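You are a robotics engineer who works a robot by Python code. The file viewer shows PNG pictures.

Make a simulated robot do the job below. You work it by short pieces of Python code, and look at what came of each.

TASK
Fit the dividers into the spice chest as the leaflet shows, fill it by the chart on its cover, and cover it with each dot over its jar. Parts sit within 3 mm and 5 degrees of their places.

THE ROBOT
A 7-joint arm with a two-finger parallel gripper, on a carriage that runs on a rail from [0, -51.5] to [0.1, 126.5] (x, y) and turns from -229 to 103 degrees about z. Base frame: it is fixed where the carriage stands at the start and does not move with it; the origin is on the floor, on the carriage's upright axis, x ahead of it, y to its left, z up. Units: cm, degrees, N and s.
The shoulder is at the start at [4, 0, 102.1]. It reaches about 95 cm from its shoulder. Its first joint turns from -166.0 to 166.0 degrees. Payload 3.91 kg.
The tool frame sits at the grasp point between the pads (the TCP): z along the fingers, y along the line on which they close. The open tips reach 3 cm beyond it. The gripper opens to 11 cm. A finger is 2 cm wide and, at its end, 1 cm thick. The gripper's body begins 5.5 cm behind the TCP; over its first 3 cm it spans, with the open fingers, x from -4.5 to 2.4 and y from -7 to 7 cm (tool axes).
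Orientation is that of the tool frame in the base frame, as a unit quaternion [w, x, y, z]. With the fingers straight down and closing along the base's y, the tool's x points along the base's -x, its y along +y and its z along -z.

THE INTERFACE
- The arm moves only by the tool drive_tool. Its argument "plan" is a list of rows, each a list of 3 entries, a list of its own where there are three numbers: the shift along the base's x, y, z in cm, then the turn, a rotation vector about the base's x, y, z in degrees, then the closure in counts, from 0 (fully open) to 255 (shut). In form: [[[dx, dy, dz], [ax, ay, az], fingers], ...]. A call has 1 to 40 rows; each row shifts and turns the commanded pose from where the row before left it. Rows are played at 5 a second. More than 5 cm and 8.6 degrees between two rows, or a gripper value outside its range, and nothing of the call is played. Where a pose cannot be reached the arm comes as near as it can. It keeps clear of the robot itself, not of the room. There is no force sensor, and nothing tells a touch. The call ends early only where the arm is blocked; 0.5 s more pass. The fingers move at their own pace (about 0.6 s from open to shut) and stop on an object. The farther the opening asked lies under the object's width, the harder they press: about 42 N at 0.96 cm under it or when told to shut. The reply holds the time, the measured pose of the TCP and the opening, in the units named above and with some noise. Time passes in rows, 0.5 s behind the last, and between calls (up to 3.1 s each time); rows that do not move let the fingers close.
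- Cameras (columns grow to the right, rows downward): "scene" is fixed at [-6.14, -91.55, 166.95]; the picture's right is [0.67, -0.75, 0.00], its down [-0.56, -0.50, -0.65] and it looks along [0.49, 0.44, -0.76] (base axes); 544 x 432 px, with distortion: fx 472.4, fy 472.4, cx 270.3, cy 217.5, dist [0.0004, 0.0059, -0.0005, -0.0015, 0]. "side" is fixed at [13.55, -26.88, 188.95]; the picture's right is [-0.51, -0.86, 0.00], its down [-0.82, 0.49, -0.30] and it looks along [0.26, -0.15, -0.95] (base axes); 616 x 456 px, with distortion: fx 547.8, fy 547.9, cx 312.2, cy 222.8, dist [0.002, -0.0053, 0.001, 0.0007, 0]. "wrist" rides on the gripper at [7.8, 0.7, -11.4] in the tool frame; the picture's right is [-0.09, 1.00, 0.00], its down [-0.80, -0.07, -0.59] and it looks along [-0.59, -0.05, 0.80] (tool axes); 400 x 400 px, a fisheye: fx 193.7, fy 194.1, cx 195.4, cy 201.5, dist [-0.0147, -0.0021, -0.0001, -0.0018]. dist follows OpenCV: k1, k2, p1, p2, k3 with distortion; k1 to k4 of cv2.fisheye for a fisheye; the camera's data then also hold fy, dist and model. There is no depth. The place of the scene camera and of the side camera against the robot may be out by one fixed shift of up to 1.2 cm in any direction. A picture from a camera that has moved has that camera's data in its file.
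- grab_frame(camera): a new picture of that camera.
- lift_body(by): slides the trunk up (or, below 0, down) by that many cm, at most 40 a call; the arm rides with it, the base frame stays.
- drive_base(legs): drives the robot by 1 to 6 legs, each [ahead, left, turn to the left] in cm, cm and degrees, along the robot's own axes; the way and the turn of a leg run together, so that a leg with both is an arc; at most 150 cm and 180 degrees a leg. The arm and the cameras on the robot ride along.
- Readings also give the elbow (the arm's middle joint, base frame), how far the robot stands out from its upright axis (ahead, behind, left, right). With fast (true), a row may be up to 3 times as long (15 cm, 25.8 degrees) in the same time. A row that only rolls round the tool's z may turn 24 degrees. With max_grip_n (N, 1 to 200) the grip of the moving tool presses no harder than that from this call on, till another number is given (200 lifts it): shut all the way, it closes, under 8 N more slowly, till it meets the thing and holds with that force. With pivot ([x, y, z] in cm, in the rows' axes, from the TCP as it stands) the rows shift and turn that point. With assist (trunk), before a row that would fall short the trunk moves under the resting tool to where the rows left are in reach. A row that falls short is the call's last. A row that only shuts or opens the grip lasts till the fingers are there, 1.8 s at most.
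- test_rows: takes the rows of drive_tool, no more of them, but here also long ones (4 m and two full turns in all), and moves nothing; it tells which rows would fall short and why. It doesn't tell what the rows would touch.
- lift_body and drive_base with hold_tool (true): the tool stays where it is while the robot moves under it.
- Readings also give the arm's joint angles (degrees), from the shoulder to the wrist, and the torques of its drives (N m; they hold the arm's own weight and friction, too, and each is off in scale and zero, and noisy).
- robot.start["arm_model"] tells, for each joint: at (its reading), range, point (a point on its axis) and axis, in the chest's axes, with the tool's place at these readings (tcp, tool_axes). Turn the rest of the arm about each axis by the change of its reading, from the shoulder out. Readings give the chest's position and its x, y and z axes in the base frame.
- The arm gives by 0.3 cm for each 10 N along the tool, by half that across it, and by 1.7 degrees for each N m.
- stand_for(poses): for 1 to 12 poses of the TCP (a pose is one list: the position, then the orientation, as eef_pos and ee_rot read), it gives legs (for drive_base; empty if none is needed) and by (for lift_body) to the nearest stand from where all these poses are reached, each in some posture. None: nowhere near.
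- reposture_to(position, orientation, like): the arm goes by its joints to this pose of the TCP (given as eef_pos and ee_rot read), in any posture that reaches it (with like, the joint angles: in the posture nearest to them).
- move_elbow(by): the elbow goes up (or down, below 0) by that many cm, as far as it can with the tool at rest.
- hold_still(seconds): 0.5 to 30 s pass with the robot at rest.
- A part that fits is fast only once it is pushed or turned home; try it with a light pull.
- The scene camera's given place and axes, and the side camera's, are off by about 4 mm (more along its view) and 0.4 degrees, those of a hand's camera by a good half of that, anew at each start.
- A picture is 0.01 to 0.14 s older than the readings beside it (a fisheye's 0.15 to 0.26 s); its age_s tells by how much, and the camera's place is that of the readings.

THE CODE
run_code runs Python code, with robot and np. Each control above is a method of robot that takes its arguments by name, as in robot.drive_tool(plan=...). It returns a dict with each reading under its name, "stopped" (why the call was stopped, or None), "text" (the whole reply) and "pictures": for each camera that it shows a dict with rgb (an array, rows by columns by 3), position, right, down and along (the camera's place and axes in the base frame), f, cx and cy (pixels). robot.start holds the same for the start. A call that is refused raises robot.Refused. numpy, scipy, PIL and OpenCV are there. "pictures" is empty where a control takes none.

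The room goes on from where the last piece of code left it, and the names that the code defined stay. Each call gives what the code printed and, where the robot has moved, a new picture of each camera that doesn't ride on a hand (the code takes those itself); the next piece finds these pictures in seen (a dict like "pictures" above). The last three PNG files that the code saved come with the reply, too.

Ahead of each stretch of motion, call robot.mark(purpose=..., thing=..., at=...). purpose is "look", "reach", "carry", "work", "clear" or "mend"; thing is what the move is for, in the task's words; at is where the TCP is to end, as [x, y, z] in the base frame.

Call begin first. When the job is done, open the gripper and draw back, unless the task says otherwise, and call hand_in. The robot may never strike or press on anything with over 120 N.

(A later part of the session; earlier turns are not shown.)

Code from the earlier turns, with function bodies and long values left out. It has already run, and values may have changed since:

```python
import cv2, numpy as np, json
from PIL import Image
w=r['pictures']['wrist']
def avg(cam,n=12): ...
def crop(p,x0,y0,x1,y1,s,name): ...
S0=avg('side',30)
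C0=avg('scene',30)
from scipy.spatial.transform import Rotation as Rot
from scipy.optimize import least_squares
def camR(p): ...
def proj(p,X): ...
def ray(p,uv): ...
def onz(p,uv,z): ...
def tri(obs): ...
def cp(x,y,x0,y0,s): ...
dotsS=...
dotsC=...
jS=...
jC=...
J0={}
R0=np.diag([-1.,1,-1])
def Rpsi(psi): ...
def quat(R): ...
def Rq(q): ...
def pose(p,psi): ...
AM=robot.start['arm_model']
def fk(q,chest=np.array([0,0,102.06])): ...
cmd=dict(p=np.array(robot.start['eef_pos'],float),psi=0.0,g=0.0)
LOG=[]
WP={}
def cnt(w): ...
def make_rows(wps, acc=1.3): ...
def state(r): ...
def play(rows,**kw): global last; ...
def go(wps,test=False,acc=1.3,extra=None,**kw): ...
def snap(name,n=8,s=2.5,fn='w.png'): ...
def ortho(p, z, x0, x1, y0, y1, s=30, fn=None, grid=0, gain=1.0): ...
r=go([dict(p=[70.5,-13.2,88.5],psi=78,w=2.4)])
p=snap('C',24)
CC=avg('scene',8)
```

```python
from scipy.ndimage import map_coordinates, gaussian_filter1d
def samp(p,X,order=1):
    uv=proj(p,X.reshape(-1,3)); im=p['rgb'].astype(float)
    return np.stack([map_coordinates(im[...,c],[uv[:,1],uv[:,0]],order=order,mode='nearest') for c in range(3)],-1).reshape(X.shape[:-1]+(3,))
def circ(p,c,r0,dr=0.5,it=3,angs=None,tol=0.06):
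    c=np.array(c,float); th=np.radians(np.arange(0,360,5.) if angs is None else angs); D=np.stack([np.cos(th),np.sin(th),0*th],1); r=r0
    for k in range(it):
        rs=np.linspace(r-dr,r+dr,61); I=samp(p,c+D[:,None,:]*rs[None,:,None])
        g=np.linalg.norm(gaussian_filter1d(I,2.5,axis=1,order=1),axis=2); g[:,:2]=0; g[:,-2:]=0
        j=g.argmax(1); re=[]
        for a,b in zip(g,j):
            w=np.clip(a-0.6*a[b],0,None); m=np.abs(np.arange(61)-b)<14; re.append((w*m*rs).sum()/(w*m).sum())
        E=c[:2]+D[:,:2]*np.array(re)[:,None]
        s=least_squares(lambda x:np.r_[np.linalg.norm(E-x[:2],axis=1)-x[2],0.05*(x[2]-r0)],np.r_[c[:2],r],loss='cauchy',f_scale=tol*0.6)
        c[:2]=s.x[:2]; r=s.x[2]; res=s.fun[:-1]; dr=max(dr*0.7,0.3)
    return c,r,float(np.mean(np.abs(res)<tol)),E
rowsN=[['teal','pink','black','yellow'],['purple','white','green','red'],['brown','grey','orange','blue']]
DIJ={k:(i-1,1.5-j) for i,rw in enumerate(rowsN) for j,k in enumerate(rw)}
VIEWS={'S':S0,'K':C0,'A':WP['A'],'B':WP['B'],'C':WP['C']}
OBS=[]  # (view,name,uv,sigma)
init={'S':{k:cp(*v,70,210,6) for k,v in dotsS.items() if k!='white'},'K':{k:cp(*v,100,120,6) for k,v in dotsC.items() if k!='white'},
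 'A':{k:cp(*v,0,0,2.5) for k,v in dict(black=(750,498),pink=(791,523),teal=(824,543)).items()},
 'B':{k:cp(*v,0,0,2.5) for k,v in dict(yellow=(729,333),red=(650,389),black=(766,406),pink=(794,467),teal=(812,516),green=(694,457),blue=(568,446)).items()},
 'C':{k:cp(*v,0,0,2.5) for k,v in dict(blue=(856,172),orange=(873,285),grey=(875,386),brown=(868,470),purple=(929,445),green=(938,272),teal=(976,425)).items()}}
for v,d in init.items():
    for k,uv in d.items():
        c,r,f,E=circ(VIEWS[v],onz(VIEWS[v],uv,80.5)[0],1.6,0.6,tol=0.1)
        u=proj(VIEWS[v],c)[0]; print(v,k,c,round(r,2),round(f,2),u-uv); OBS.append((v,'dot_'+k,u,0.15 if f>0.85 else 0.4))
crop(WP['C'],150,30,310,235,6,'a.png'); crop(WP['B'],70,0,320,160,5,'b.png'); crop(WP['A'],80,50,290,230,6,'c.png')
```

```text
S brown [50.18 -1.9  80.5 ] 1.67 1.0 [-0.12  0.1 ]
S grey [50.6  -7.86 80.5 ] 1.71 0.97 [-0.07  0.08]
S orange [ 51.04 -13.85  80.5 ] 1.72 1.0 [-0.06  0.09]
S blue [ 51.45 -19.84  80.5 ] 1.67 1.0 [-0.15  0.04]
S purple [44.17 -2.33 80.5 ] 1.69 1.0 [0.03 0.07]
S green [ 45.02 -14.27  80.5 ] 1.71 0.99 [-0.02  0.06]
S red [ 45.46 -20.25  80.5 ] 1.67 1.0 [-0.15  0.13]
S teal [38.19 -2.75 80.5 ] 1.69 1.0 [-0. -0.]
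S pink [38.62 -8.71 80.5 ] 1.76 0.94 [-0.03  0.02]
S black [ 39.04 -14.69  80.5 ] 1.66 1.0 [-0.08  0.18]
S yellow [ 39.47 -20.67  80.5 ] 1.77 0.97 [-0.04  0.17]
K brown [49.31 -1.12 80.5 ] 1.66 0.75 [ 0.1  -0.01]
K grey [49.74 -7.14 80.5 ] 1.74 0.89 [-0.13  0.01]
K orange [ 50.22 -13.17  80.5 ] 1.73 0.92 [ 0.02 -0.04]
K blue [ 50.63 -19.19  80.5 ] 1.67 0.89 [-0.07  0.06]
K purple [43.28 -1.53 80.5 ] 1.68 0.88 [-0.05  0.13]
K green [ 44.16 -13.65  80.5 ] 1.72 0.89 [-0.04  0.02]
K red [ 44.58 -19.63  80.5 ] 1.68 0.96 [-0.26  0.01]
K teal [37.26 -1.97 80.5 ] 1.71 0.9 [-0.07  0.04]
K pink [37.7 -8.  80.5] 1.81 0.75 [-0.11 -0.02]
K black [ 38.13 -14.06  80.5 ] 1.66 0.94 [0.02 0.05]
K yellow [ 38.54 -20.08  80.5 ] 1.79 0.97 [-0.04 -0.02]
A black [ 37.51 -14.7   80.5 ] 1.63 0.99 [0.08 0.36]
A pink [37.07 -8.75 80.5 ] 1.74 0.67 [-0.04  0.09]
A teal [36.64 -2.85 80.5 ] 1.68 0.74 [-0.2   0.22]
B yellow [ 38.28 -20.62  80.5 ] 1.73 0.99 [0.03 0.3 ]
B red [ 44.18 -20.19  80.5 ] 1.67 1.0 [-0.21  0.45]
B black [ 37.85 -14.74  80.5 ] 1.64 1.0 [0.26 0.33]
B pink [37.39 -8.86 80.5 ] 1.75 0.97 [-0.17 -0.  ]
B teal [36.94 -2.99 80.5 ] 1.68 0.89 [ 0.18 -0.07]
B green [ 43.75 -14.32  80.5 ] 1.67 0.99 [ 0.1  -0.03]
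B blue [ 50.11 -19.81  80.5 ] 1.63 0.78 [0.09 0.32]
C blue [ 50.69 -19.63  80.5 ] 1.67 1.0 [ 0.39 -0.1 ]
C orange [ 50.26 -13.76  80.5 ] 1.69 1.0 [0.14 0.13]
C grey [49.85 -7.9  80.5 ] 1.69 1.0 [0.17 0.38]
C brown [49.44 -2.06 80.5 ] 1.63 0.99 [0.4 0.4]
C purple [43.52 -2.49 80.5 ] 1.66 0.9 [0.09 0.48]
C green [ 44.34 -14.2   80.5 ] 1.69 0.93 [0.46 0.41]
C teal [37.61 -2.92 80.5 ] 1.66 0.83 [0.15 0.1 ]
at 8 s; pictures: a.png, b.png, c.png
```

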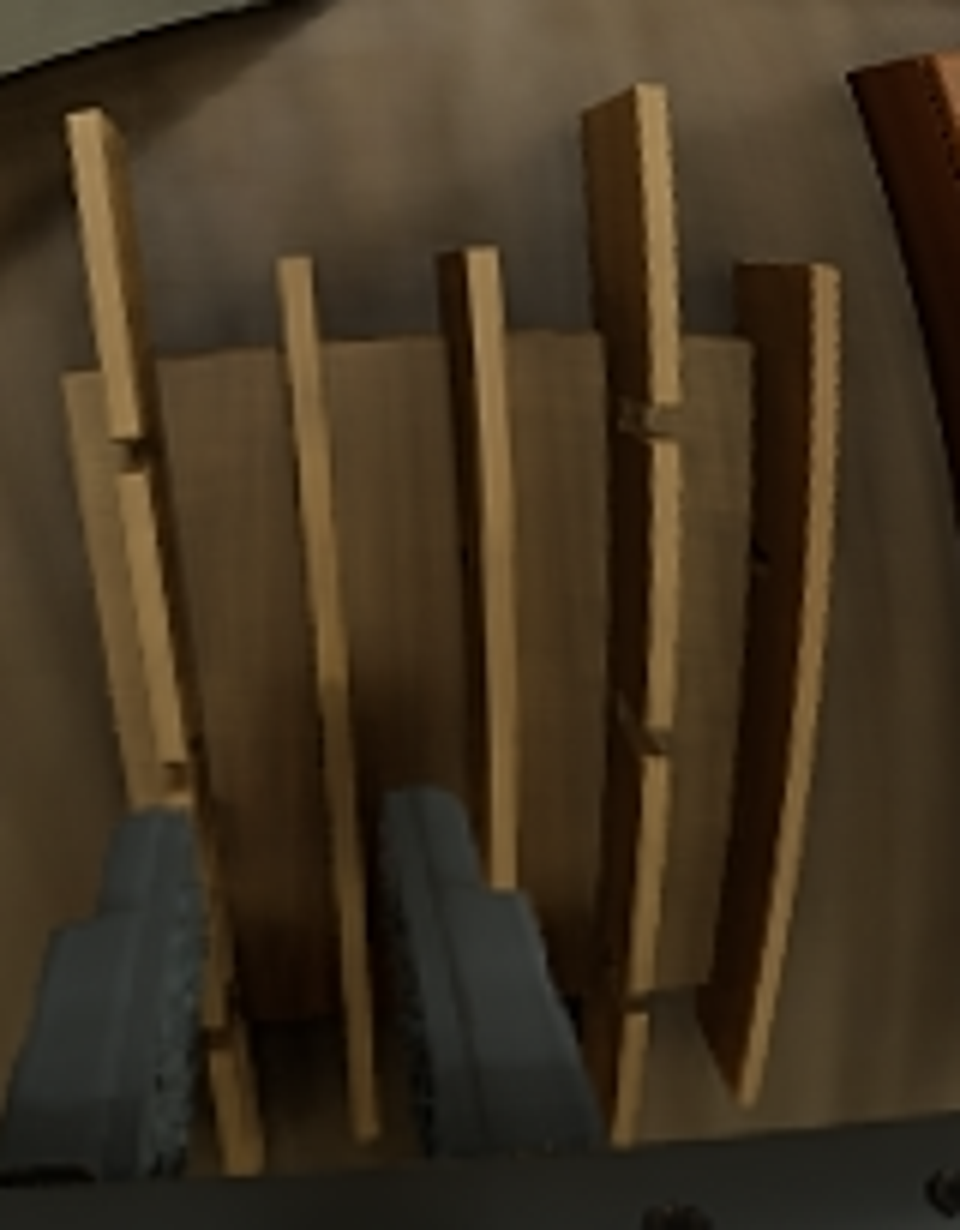

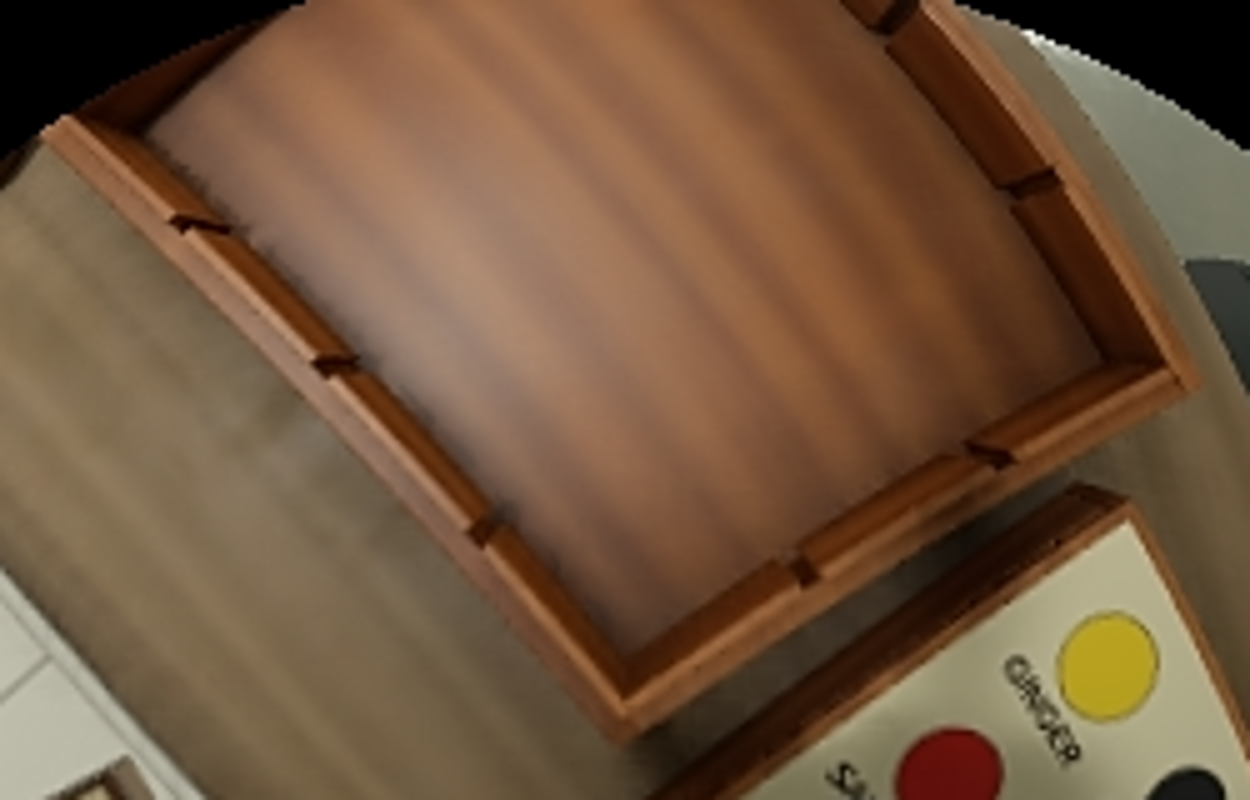

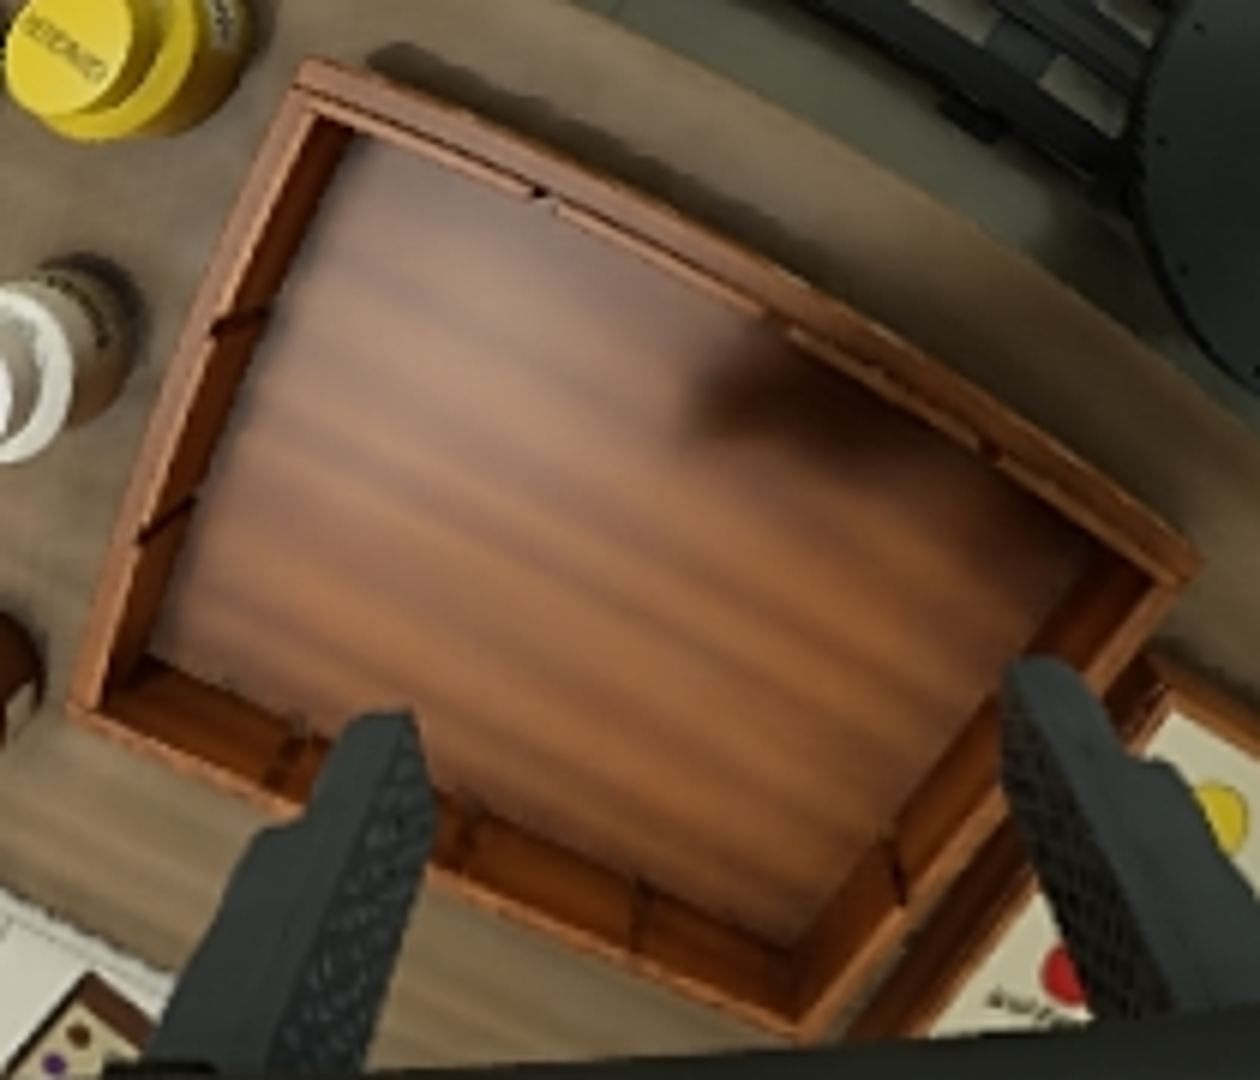

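```python
def Rz(a): return Rot.from_euler('z',a,degrees=True).as_matrix()
PAR={}; PRI={}
def addp(n,v,s): PAR[n]=np.atleast_1d(np.array(v,float)).copy(); PRI[n]=(PAR[n].copy(),np.broadcast_to(np.array(s,float),PAR[n].shape).copy())
addp('mount',[0]*6,[.25]*3+[.25]*3)
addp('cS',[0]*6,[.7]*3+[.4]*3); addp('cK',[0]*6,[.7]*3+[.4]*3)
for v in 'ABC': addp('c'+v,[0]*6,[.035]*3+[.08]*3)
addp('cover',[44,-11.3,80.3,4],[3,3,3,5]); addp('pitch',6.0,0.3)
addp('chest',[41.5,-39.5,80.4,0],[3,3,3,5]); addp('inner',[8.8,11.8],1)
addp('dz',80.8,3); addp('dlen',[12.05,9.05],1); addp('dth',0.45,0.3)
for n,c in dict(L1=[72.3,-13],S1=[69.4,-12.4],S2=[66.5,-11.8],L2=[63.6,-11.2],S3=[60.7,-10.6]).items(): addp(n,c+[-12],[3,3,5])
def cam(v,P=None):
    P=P or PAR; p=dict(VIEWS[v]); R=camR(p); t=np.array(p['position'],float)
    ds=[P['c'+v]] if 'c'+v in P else []
    if p['model']=='fisheye': ds=ds+[P['mount']]
    for d in ds:
        t=t+d[:3]@R; R=Rot.from_rotvec(np.radians(d[3:])).as_matrix().T@R
    p['position']=t; p['right'],p['down'],p['along']=R; return p
def Wchest(P,l): c=P['chest']; return np.asarray(l,float)@Rz(c[3]).T+c[:3]
def Wcover(P,l): c=P['cover']; return np.asarray(l,float)@Rz(c[3]).T+c[:3]
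def Wdiv(P,n,l): c=P[n]; return np.asarray(l,float)@Rz(c[2]).T+np.r_[c[:2],P['dz']]
def point(P,n):
    if callable(n): return n(P)
    if n.startswith('dot_'):
        i,j=DIJ[n[4:]]; return Wcover(P,[i*P['pitch'][0],j*P['pitch'][0],0])
    return P[n]
def dend(n,s): return lambda P: Wdiv(P,n,[0,s*P['dlen'][0 if n[0]=='L' else 1],0])
def dnotch(n,k): return lambda P: Wdiv(P,n,[0,k*P['pitch'][0],0])
def ccorner(a,b): return lambda P: Wchest(P,[a*P['inner'][0],b*P['inner'][1],0])
EOBS=[]  # (view, fn(P)->(a,b) ends, uv array, sigma)
def resid(P,detail=False):
    cs={v:cam(v,P) for v in VIEWS}; out=[]; det=[]
    for v,n,uv,s in OBS:
        e=proj(cs[v],point(P,n))[0]-uv; out.append(e/s); det.append((v,n,e))
    for v,fn,uv,s,tag in EOBS:
        a,b=fn(P); c=cs[v]; nn=np.cross(a-c['position'],b-c['position']); nn/=np.linalg.norm(nn)
        e=(RAYC[id(uv)]@camR(c))@nn*c['f']; out.append(e/s); det.append((v,tag,e))
    return det if detail else np.concatenate(out)
RAYC={}
def solve(free=None,verbose=True):
    for v,fn,uv,s,tag in EOBS:
        if id(uv) not in RAYC: RAYC[id(uv)]=ray(VIEWS[v],uv)@camR(VIEWS[v]).T
    ks=[k for k in PAR if free is None or k in free]; ix=np.cumsum([0]+[len(PAR[k]) for k in ks])
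    def un(x):
        P=dict(PAR)
        for i,k in enumerate(ks): P[k]=x[ix[i]:ix[i+1]]
        return P
    def f(x):
        P=un(x); r=resid(P); r=np.sign(r)*np.sqrt(2*4*(np.sqrt(1+r*r/4)-1))
        return np.r_[r,np.concatenate([(P[k]-PRI[k][0])/PRI[k][1] for k in ks])]
    s=least_squares(f,np.concatenate([PAR[k] for k in ks]),method='lm',diff_step=None,max_nfev=3000,x_scale=1.0)
    P=un(s.x); sd=np.sqrt(np.diag(np.linalg.inv(s.jac.T@s.jac)))
    for i,k in enumerate(ks):
        PAR[k]=P[k].copy()
        if verbose and not k.startswith('pt'): print(k,np.round(PAR[k],3).tolist(),'+-',np.round(sd[ix[i]:ix[i+1]],2).tolist())
    print('chi2/n',2*s.cost/len(s.fun))
fS=lambda x,y:cp(x,y,40,140,8); fK=lambda x,y:cp(x,y,180,85,10); fC=lambda x,y:cp(x,y,150,30,6)
for n,s,a,b,c in [('L1',1,(122,430),(465,158),None),('L1',-1,(1013,150),None,(84,112)),('S1',1,(255,492),(432,243),(368,1138)),('S1',-1,(932,282),(787,560),(294,258)),('S2',1,(279,596),(345,279),None),('S2',-1,(959,381),(698,610),(482,247)),
  ('L2',1,(188,738),(210,268),None),('L2',-1,(1100,447),(668,702),(650,86)),('S3',1,(327,805),(172,350),(745,1105)),('S3',-1,(1015,586),(516,690),(824,265))]:
    if a: OBS.append(('S',dend(n,s),fS(*a),0.5))
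    if b: OBS.append(('K',dend(n,s),fK(*b),0.5))
    if c: OBS.append(('C',dend(n,s),fC(*c),0.4))
for n,k,a,b,c in [('L1',-1,(792,216),(810,465),(127,455)),('L1',0,(570,287),(693,359),(172,777)),('L1',1,(346,357),(574,255),(213,1038)),('L2',-1,(876,518),(549,590),(666,419)),('L2',0,(650,591),(428,476),(657,743)),('L2',1,(421,664),(318,369),(638,1002))]:
    OBS+= [('S',dnotch(n,k),fS(*a),0.5),('K',dnotch(n,k),fK(*b),0.5),('C',dnotch(n,k),fC(*c),0.4)]
gS=lambda x,y:cp(x,y,205,155,7); gK=lambda x,y:cp(x,y,100,120,6); gA=lambda x,y:cp(x,y,80,50,6); gB=lambda x,y:cp(x,y,70,0,5)
for ab,s,k,a,b in [((1,1),(126,497),(791,387),(797,1014),(623,701)),((1,-1),(808,114),(1223,679),(101,703),None),((-1,-1),(1114,592),(912,961),(318,114),None),((-1,1),(409,1013),(473,621),(1152,579),(1166,366))]:
    OBS+= [('S',ccorner(*ab),gS(*s),0.5),('K',ccorner(*ab),gK(*k),0.5),('A',ccorner(*ab),gA(*a),0.5)]
    if b: OBS.append(('B',ccorner(*ab),gB(*b),0.5))
for k in jS:
    addp('pt_j'+k,J0[k],5); OBS+=[('S','pt_j'+k,cp(*jS[k],310,60,6),0.4),('K','pt_j'+k,cp(*jC[k],250,215,6),0.4)]
for k,uv in dict(yellow=(226,148),teal=(121,162),white=(180,291),orange=(97,272),red=(88,414),brown=(156,438),green=(21,345),purple=(14,418)).items():
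    OBS.append(('A','pt_j'+k,cp(*uv,0,0,2.5),0.8))
import time; t0=time.time(); solve(); print(time.time()-t0)
for v,n,e in resid(PAR,True):
    if np.abs(e).max()>0.7: print(v,n if isinstance(n,str) else point(PAR,n),e)
for k in jS: print(k,PAR['pt_j'+k])
```

```text
mount [-0.078, 0.06, -0.046, -0.338, -0.279, 0.026] +- [0.17, 0.19, 0.2, 0.12, 0.12, 0.13]
cS [0.403, 0.276, -0.431, -0.365, -0.058, -0.171] +- [0.31, 0.36, 0.29, 0.17, 0.14, 0.13]
cK [0.144, 0.586, 0.526, 0.059, -0.048, 0.017] +- [0.33, 0.3, 0.37, 0.1, 0.13, 0.13]
cA [0.007, 0.002, 0.001, -0.001, -0.05, -0.026] +- [0.03, 0.03, 0.03, 0.07, 0.07, 0.06]
cB [-0.014, -0.012, 0.002, -0.009, -0.017, 0.013] +- [0.03, 0.03, 0.03, 0.07, 0.06, 0.07]
cC [0.005, 0.011, -0.004, -0.025, 0.039, 0.016] +- [0.03, 0.03, 0.03, 0.07, 0.07, 0.06]
cover [43.812, -10.87, 80.08, 4.157] +- [0.13, 0.12, 0.25, 0.14]
pitch [6.031] +- [0.02]
chest [41.71, -39.486, 80.986, -0.095] +- [0.17, 0.17, 0.26, 0.17]
inner [8.772, 11.842] +- [0.04, 0.05]
dz [80.577] +- [0.25]
dlen [12.095, 9.14] +- [0.05, 0.04]
dth [0.45] +- [0.3]
L1 [72.67, -12.595, -12.088] +- [0.18, 0.16, 0.21]
S1 [69.681, -11.923, -11.858] +- [0.18, 0.16, 0.23]
S2 [66.727, -11.332, -11.82] +- [0.18, 0.15, 0.35]
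L2 [63.79, -10.767, -11.863] +- [0.16, 0.15, 0.21]
S3 [60.878, -10.083, -11.919] +- [0.16, 0.15, 0.25]
chi2/n 0.16844411205234697
8.9217689037323
S [75.2  -0.77 80.58] [-0.03 -1.  ]
A [ 50.5  -27.66  80.99] [0.45 0.92]
S [ 32.96 -27.63  80.99] [ 0.37 -1.01]
A pt_jyellow [ 0.21 -1.15]
A pt_jwhite [-0.28 -1.05]
brown [ 54.29 -57.32  82.5 ]
red [ 55.63 -64.96  82.23]
purple [ 60.72 -75.86  82.16]
green [ 52.51 -74.28  82.27]
pink [ 43.74 -80.28  82.29]
black [ 43.01 -72.66  82.21]
orange [ 43.79 -65.49  82.24]
white [ 42.46 -57.68  82.62]
grey [ 34.62 -82.46  82.29]
blue [ 35.5  -74.07  82.28]
teal [ 35.9  -65.76  82.45]
yellow [ 33.28 -57.9   82.33]
at 8 s; pictures: none, as the robot has not moved
```

```python
def lum(p): return p['rgb'].astype(float)@np.array([.45,.4,.15])
def edge(c,a,b,side,pol,rng=2.0,step=1.5,thr=3,img=None,al=1.0):
    # edge a-b ; side = 3D direction; pol=+1: brighter toward side, -1 darker, 0 any (colour)
    a=np.array(a,float);b=np.array(b,float)
    n=max(2,int(np.linalg.norm(np.diff(proj(c,[a,b]),axis=0))/step)); t=(np.arange(n)+.5)/n; X=a+(b-a)*t[:,None]
    u=proj(c,X); d=proj(c,X+(b-a)*1e-3)-u; d/=np.linalg.norm(d,axis=1)[:,None]; nn=np.stack([-d[:,1],d[:,0]],1)
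    sg=np.sign(((proj(c,X+np.array(side)*0.01)-u)*nn).sum(1)); nn*=sg[:,None]
    ss=np.arange(-rng-1,rng+1.01,0.1); chans=[img] if img is not None else ([lum(c)] if pol else [c['rgb'][...,k].astype(float) for k in range(3)])
    G=[]
    for im in chans:
        I=0
        for o in (-al,0,al):
            U=u[:,None,:]+nn[:,None,:]*ss[None,:,None]+d[:,None,:]*o
            I=I+map_coordinates(im,[U[...,1],U[...,0]],order=1,mode='nearest')/3
        G.append(gaussian_filter1d(I,4,axis=1,order=1)*10)
    g=G[0]*pol if pol else np.sqrt(sum(x*x for x in G)/len(G))
    out=[]
    for i in range(n):
        gi=g[i]; j=10+gi[10:-10].argmax()
        if gi[j]<thr or j<=10 or j>=len(ss)-11: continue
        lo=j;hi=j
        while lo>0 and gi[lo-1]>0.6*gi[j] and j-lo<12: lo-=1
        while hi<len(ss)-1 and gi[hi+1]>0.6*gi[j] and hi-j<12: hi+=1
        w=gi[lo:hi+1]-0.6*gi[j]; out.append(u[i]+nn[i]*(w*ss[lo:hi+1]).sum()/w.sum())
    return np.array(out).reshape(-1,2)
def addedge(v,W,a,b,side,pol,tag,sig=0.3,**kw):
    fa=a if callable(a) else (lambda P:a); fb=b if callable(b) else (lambda P:b)
    fn=lambda P:(W(P,fa(P)),W(P,fb(P)))
    A,B=fn(PAR); sd=W(PAR,np.array(fa(PAR),float)+side)-A
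    uv=edge(cam(v),A,B,sd,pol,**kw)
    if len(uv): EOBS.append((v,fn,uv,sig*np.sqrt(max(1,len(uv)/5)),tag))
    return len(uv)
def overlay(c,lines,box,s,fn,pts=None,gain=1.3):
    x0,y0,x1,y1=box; im=np.array(Image.fromarray(c['rgb']).crop(box).resize((int((x1-x0)*s),int((y1-y0)*s)),Image.BICUBIC)); im=np.clip(im*gain,0,255).astype(np.uint8)
    T=lambda u:((u-[x0,y0]+0.5)*s-0.5)
    for L in lines:
        a,b=np.array(L[0],float),np.array(L[1],float); u=T(proj(c,a+(b-a)*np.linspace(0,1,20)[:,None]))
        cv2.polylines(im,[np.round(u*8).astype(np.int32)],False,L[2] if len(L)>2 else (0,255,255),1,cv2.LINE_AA,3)
    if pts is not None:
        for u in pts: cv2.circle(im,tuple(np.round(T(u)).astype(int).tolist()),2,(255,0,255),-1)
    Image.fromarray(im).save(fn)
def divedges(v,n,spans,ends=(-1,),**kw):
    W=lambda P,l,n=n:Wdiv(P,n,l)
    for s in (-1,1):
        for y0,y1 in spans: addedge(v,W,lambda P,s=s,y0=y0:[s*P['dth'][0]/2,y0,0],lambda P,s=s,y1=y1:[s*P['dth'][0]/2,y1,0],[s,0,0],-1,n+'side%d'%s,**kw)
    for e in ends:
        k=0 if n[0]=='L' else 1
        addedge(v,W,lambda P,e=e:[-.12,e*P['dlen'][k],0],lambda P,e=e:[.12,e*P['dlen'][k],0],[0,e,0],-1,n+'end',al=0.3,**kw)
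addp('nw',0.6,0.3)
def notchedges(v,n,ks):
    W=lambda P,l,n=n:Wdiv(P,n,l)
    for k in ks:
        for e in (-1,1): addedge(v,W,lambda P,e=e,k=k:[-.12,k*P['pitch'][0]+e*P['nw'][0]/2,0],lambda P,e=e,k=k:[.12,k*P['pitch'][0]+e*P['nw'][0]/2,0],[0,e,0],1,n+'notch',al=0.3,sig=0.5)
EOBS.clear(); RAYC.clear()
divedges('C','L1',[(-11.8,-6.6),(-5.4,-0.6)]); divedges('C','S1',[(-8.8,-3),(-3,3),(3,8.5)],(-1,1)); divedges('C','S2',[(-8.8,-3),(-3,2)])
divedges('C','L2',[(-11.8,-6.6),(-5.4,-0.6),(0.6,5.4),(6.6,10)]); divedges('C','S3',[(-8.8,-3),(-3,3),(3,8.5)],(-1,1))
notchedges('C','L1',[-1,0]); notchedges('C','L2',[-1,0,1])
def inneredges(v,walls,**kw):
    # top inner edge of the liner, seen against the dark inner face
    for w in walls:
        ax,s=w
        if ax=='x':
            for y0,y1 in [(-11.3,-6.6),(-5.4,-.6),(.6,5.4),(6.6,11.3)]:
                if kw.get('ok',lambda *a:True)(w,y0,y1): addedge(v,Wchest,lambda P,s=s,y0=y0:[s*P['inner'][0],y0,0],lambda P,s=s,y1=y1:[s*P['inner'][0],y1,0],[s,0,0],1,'in'+ax+str(s),rng=1.5)
        else:
            for y0,y1 in [(-8.3,-3.6),(-2.4,2.4),(3.6,8.3)]:
                if kw.get('ok',lambda *a:True)(w,y0,y1): addedge(v,Wchest,lambda P,s=s,y0=y0:[y0,s*P['inner'][1],0],lambda P,s=s,y1=y1:[y1,s*P['inner'][1],0],[0,s,0],1,'in'+ax+str(s),rng=1.5)
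inneredges('A',[('y',-1),('y',1),('x',1)],ok=lambda w,a,b: not((w==('y',1) and a<0) or (w==('x',1) and a==-5.4)))
inneredges('B',[('y',1),('x',1),('x',-1)],ok=lambda w,a,b: not((w==('x',-1) and a<0) or (w==('x',1) and a<-10)))
inneredges('S',[('y',-1),('x',1)]); inneredges('K',[('y',1),('x',1)])
solve()
print([(v,t,round(float(e.mean()),2),round(float(e.std()),2)) for v,t,e in resid(PAR,True) if isinstance(t,str) and t[0] in 'LSi' and abs(e.mean())>0.3])
def chestlines(P=PAR,gw=0.6,lt=0.35):
    hx,hy=P['inner']; pt=P['pitch'][0]; L=[]
    for d in (0,lt):
        c=[[hx+d,hy+d,0],[hx+d,-hy-d,0],[-hx-d,-hy-d,0],[-hx-d,hy+d,0]]
        L+=[(Wchest(P,c[i]),Wchest(P,c[(i+1)%4])) for i in range(4)]
    for s in (-1,1):
        for e in (-1,1):
            for k in (-.5,.5): L.append((Wchest(P,[k*pt+e*gw/2,s*(hy-.3),0]),Wchest(P,[k*pt+e*gw/2,s*(hy+lt+.3),0]),(0,255,0)))
            for k in (-1,0,1): L.append((Wchest(P,[s*(hx-.3),k*pt+e*gw/2,0]),Wchest(P,[s*(hx+lt+.3),k*pt+e*gw/2,0]),(0,255,0)))
    return L
overlay(cam('B'),chestlines(),(70,0,320,160),6,'b.png'); overlay(cam('A'),chestlines(),(80,50,290,230),6,'c.png')
overlay(cam('C'),[],(150,30,310,235),6,'a.png',np.concatenate([e[2] for e in EOBS if e[0]=='C']))
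print(tri([(cam('C'),fC(750,342)),(cam('K'),fK(527,712)),(cam('S'),fS(968,585))]))
print(tri([(cam('C'),fC(604,334)),(cam('S'),fS(947,480))]))
print(tri([(cam('C'),fC(583,116)),(cam('S'),fS(1128,497)),(cam('K'),fK(665,805))]))
```

```text
mount [-0.079, -0.0, -0.048, -0.3, -0.234, 0.05] +- [0.17, 0.18, 0.2, 0.1, 0.11, 0.12]
cS [0.533, 0.262, -0.56, -0.384, -0.073, -0.173] +- [0.29, 0.34, 0.29, 0.16, 0.13, 0.13]
cK [0.032, 0.57, 0.306, 0.015, 0.01, 0.005] +- [0.32, 0.28, 0.35, 0.09, 0.13, 0.12]
cA [0.015, -0.005, 0.018, 0.044, -0.04, -0.008] +- [0.03, 0.03, 0.03, 0.07, 0.07, 0.06]
cB [-0.022, -0.019, -0.009, -0.028, -0.007, -0.001] +- [0.03, 0.03, 0.03, 0.06, 0.06, 0.06]
cC [0.006, 0.024, -0.009, -0.047, 0.023, 0.015] +- [0.03, 0.03, 0.03, 0.07, 0.07, 0.06]
cover [43.749, -10.899, 80.044, 4.16] +- [0.12, 0.12, 0.25, 0.14]
pitch [6.039] +- [0.02]
chest [41.651, -39.55, 81.071, -0.012] +- [0.16, 0.17, 0.25, 0.14]
inner [8.847, 11.854] +- [0.03, 0.04]
dz [80.539] +- [0.24]
dlen [12.109, 9.16] +- [0.04, 0.03]
dth [0.493] +- [0.01]
L1 [72.62, -12.629, -11.979] +- [0.18, 0.16, 0.17]
S1 [69.68, -11.959, -11.945] +- [0.17, 0.15, 0.16]
S2 [66.72, -11.342, -11.877] +- [0.16, 0.15, 0.18]
L2 [63.762, -10.794, -11.91] +- [0.16, 0.14, 0.15]
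S3 [60.822, -10.103, -11.894] +- [0.15, 0.14, 0.17]
nw [0.631] +- [0.03]
chi2/n 0.09138934064577103
[('C', 'L2notch', -0.31, 0.14), ('C', 'L2notch', 0.33, 0.01)]
(array([ 60.19, -17.87,  78.59]), [array([-2.62, -1.85]), array([-0.71, -1.01]), array([0.65, 0.98])])
(array([ 62.97, -18.54,  79.58]), [array([-0.44, -1.84]), array([-0.91,  0.4 ])])
(array([ 61.31, -22.49,  76.74]), [array([1.28, 0.56]), array([-0.27,  0.01]), array([0.64, 0.16])])
at 8 s; pictures: b.png, c.png, a.png
```

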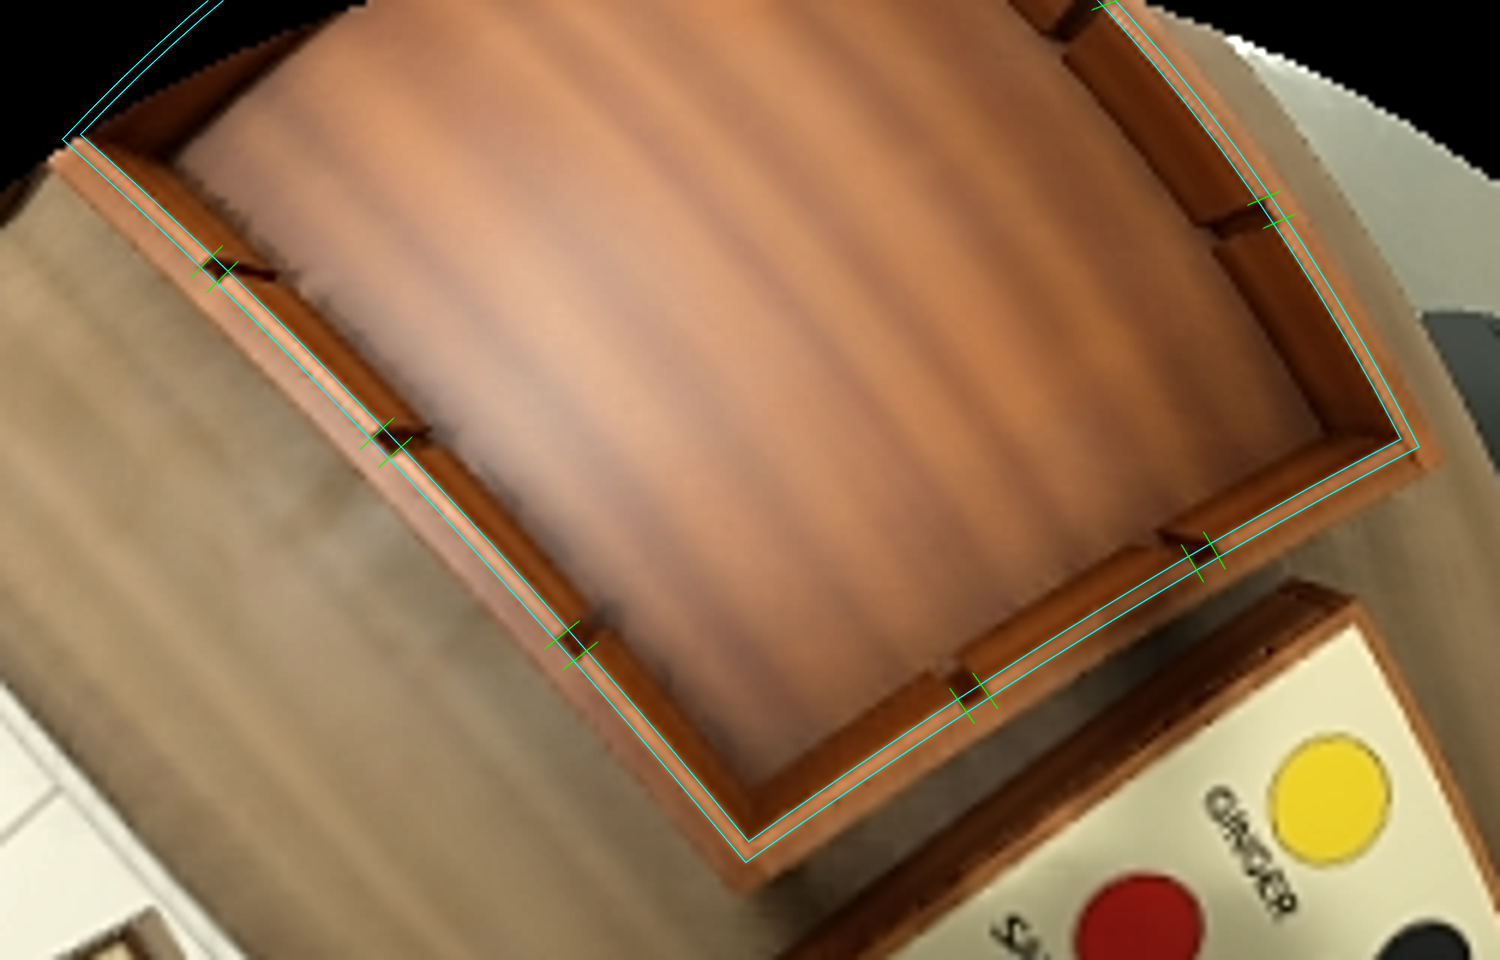

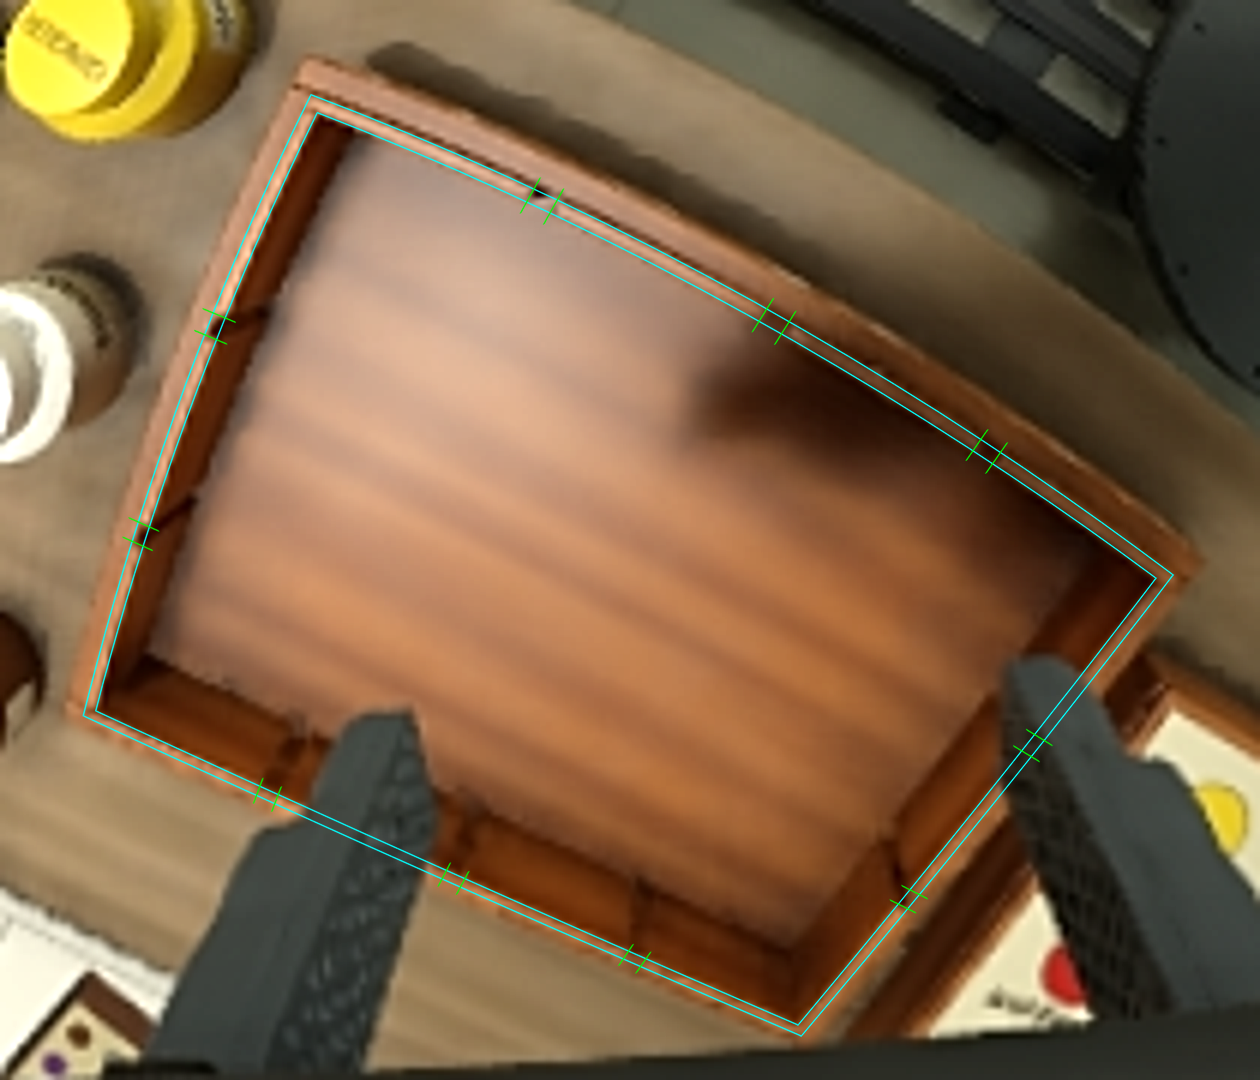

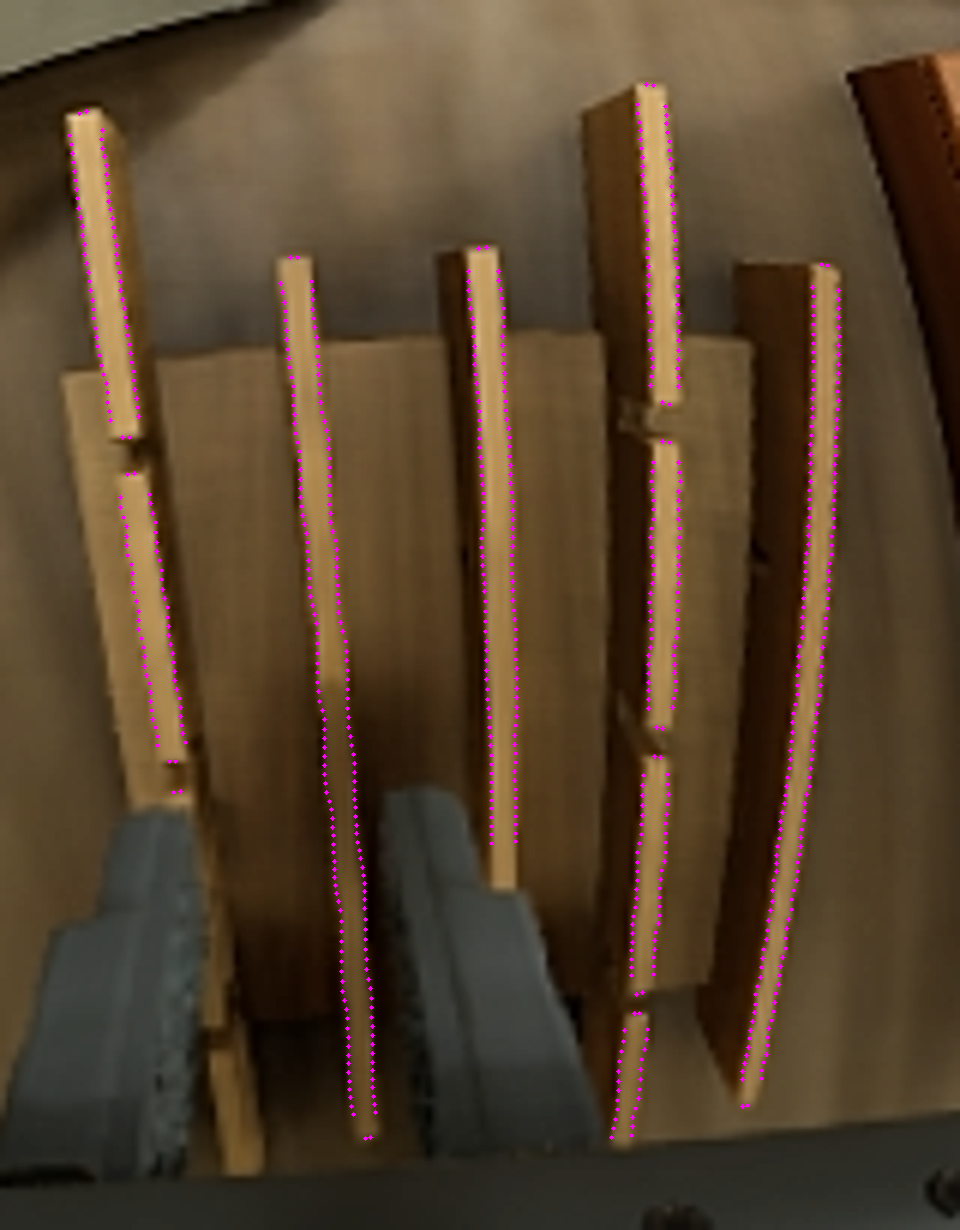

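```python
for z in (77.5,78,78.3,78.6,79):
    f=lambda c,uv:((onz(c,uv,z)-np.r_[PAR['S2'][:2],z])@Rz(-11.92))[:,1]
    print(z,f(cam('C'),[fC(*a) for a in [(75,372),(230,351),(380,338),(560,333),(730,340)]]),f(cam('S'),[fS(*a) for a in [(880,268),(907,364),(940,466),(963,568),(991,666)]]))
def toolcam(v,P=None):
    # wrist camera of view v in the tool frame (corrected mount)
    p=dict(VIEWS[v]); p.update(TC0); P=P or PAR; R=camR(p); t=np.array(p['position'],float); d=P['mount']
    t=t+d[:3]@R; R=Rot.from_rotvec(np.radians(d[3:])).as_matrix().T@R
    p['position']=t; p['right'],p['down'],p['along']=R; return p
ms=[]
for v in 'ABC':
    p=WP[v]; R=Rq(p['q']); ms.append(np.r_[(p['position']-p['eef'])@R,(camR(p)@R).ravel()]); print(np.round(ms[-1],3).tolist())
m=np.mean(ms,0); TC0=dict(position=m[:3],right=m[3:6],down=m[6:9],along=m[9:12])
def fingerlines(w):
    L=[]
    for s in (-1,1):
        y=s*w/2; y2=s*(w/2+1)
        L+=[([1,y,3],[1,y,-4]),([-1,y,3],[-1,y,-4]),([1,y,3],[-1,y,3]),([1,y,3],[1,y2,3]),([1,y2,3],[1,y2,1])]
    return L+[([1,0,3],[1,0,-4],(255,0,0))]
overlay(toolcam('C'),fingerlines(2.42),(140,145,260,235),10,'a.png',gain=2.2)
overlay(toolcam('B'),fingerlines(6.0),(110,145,290,235),7,'b.png',gain=2.2)
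```

```text
77.5 [-7.49 -7.5  -7.51 -7.52 -7.49] [-7.44 -7.46 -7.59 -7.46 -7.49]
78 [-7.52 -7.52 -7.54 -7.54 -7.52] [-7.52 -7.54 -7.67 -7.54 -7.57]
78.3 [-7.53 -7.54 -7.55 -7.56 -7.53] [-7.57 -7.59 -7.72 -7.6  -7.63]
78.6 [-7.55 -7.55 -7.57 -7.57 -7.55] [-7.62 -7.64 -7.77 -7.65 -7.68]
79 [-7.57 -7.57 -7.59 -7.59 -7.57] [-7.69 -7.71 -7.84 -7.72 -7.74]
[7.693, 0.614, -11.65, -0.089, 0.996, -0.001, -0.801, -0.072, -0.595, -0.593, -0.052, 0.804]
[7.59, 0.717, -11.44, -0.088, 0.996, -0.002, -0.8, -0.072, -0.595, -0.593, -0.051, 0.803]
[7.618, 0.68, -11.476, -0.088, 0.996, -0.001, -0.802, -0.071, -0.594, -0.591, -0.051, 0.805]
at 8 s; pictures: a.png, b.png
```

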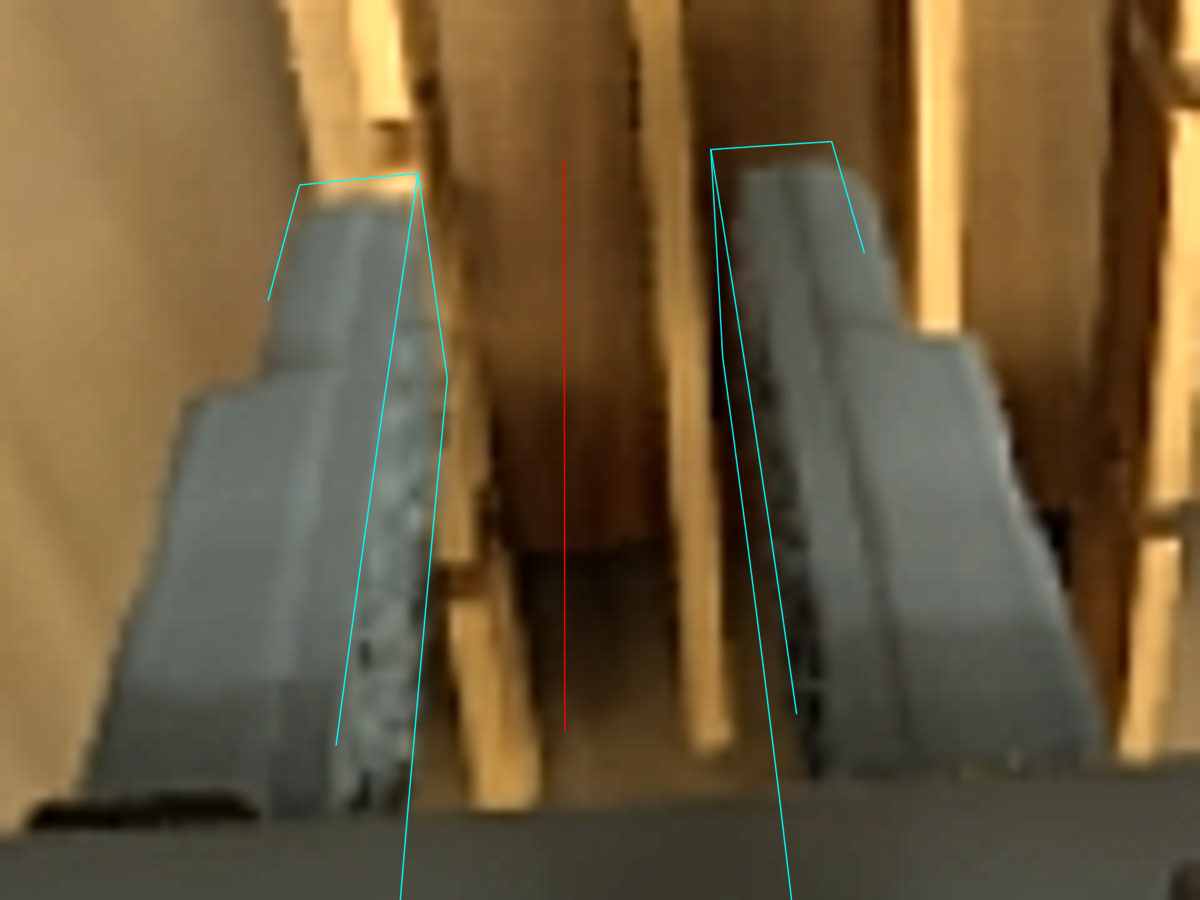

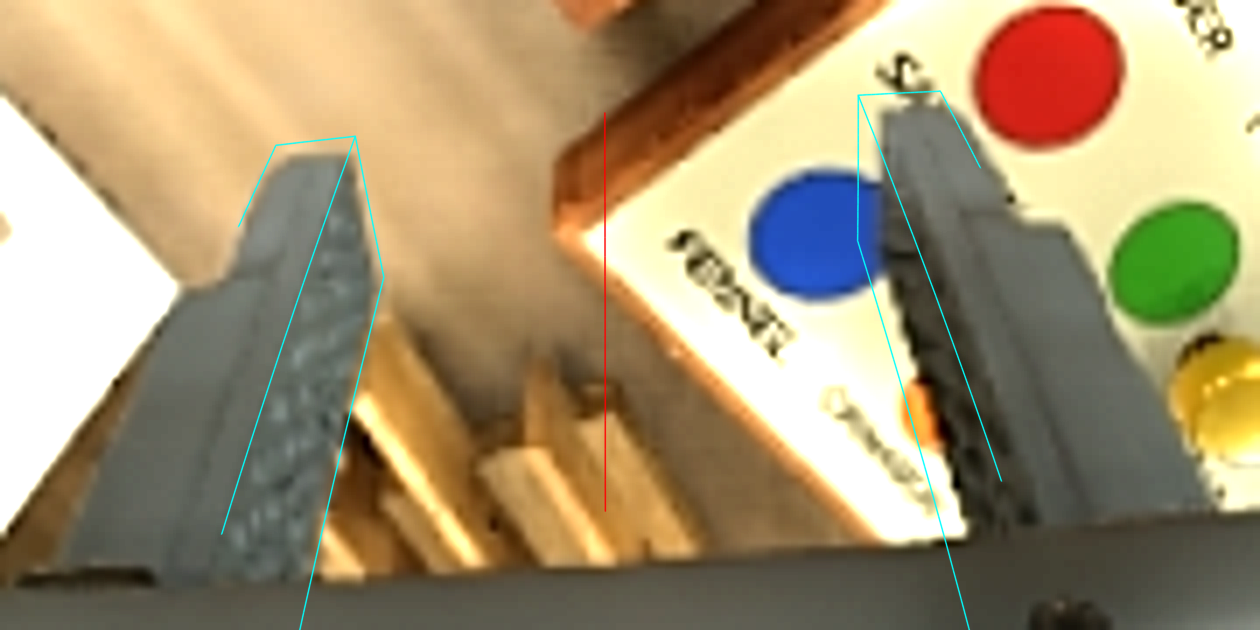

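```python
for v in 'ABC':
    p=WP[v]; R=Rpsi(p['cmd']['psi']); print(np.round(np.r_[(p['position']-p['cmd']['p'])@R,(camR(p)@R).ravel()],4).tolist())
    q,Rk,_=fk(p['joints'],np.array([-0.01,-0.05,102.06])); print('   fk',np.round(np.r_[(p['position']-q)@Rk,(camR(p)@Rk).ravel()],4).tolist())
p=w; R=R0; print(np.round(np.r_[(p['position']-robot.start['eef_pos'])@R,(camR(p)@R).ravel()],4).tolist())
q,Rk,_=fk(AM['at'],np.array([-0.01,-0.05,102.06])); print('   fk',np.round(np.r_[(p['position']-q)@Rk,(camR(p)@Rk).ravel()],4).tolist())
for i in range(3):
    p=robot.grab_frame(camera='wrist')['pictures']['wrist']; print(p['position'],p['right'].tolist())
for v in ['S','K']: pass
def bigcrop(v,box,s,fn,g=2.2): overlay(VIEWS[v],[],box,s,fn,gain=g)
bigcrop('A',(95,150,305,250),7,'a.png',1.8); VIEWS['Z']=dict(w); bigcrop('Z',(60,150,340,260),5,'b.png',1.8); del VIEWS['Z']
```

```text
[7.654, 0.7326, -11.53, -0.0909, 0.9959, -0.0009, -0.8004, -0.0736, -0.5949, -0.5925, -0.0534, 0.8038]
   fk [7.7198, 0.7298, -11.6106, -0.0893, 0.996, -0.0006, -0.8005, -0.0721, -0.595, -0.5927, -0.0526, 0.8037]
[7.6722, 0.748, -11.46, -0.0896, 0.996, -0.0029, -0.7985, -0.0736, -0.5975, -0.5953, -0.0512, 0.8019]
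   fk [7.6668, 0.7638, -11.5502, -0.0877, 0.9961, -0.0006, -0.8002, -0.0708, -0.5955, -0.5933, -0.0518, 0.8033]
[7.5641, 0.764, -11.59, -0.0935, 0.9956, -0.0035, -0.8013, -0.0773, -0.5932, -0.5909, -0.0527, 0.805]
   fk [7.6674, 0.6947, -11.6361, -0.0876, 0.9962, 0.0008, -0.8012, -0.07, -0.5944, -0.592, -0.0527, 0.8042]
[7.73, 0.76, -11.49, -0.0887, 0.9961, -0.0015, -0.8012, -0.0722, -0.594, -0.5917, -0.0515, 0.8045]
   fk [7.7301, 0.7492, -11.55, -0.0886, 0.9961, -0.0015, -0.8012, -0.0721, -0.594, -0.5918, -0.0514, 0.8045]
[ 68.18 -20.44 100.09] [-0.9544, 0.2985, 0.0035]
[ 68.18 -20.44 100.09] [-0.9544, 0.2985, 0.0035]
[ 68.18 -20.44 100.09] [-0.9544, 0.2985, 0.0035]
at 8 s; pictures: a.png, b.png
```

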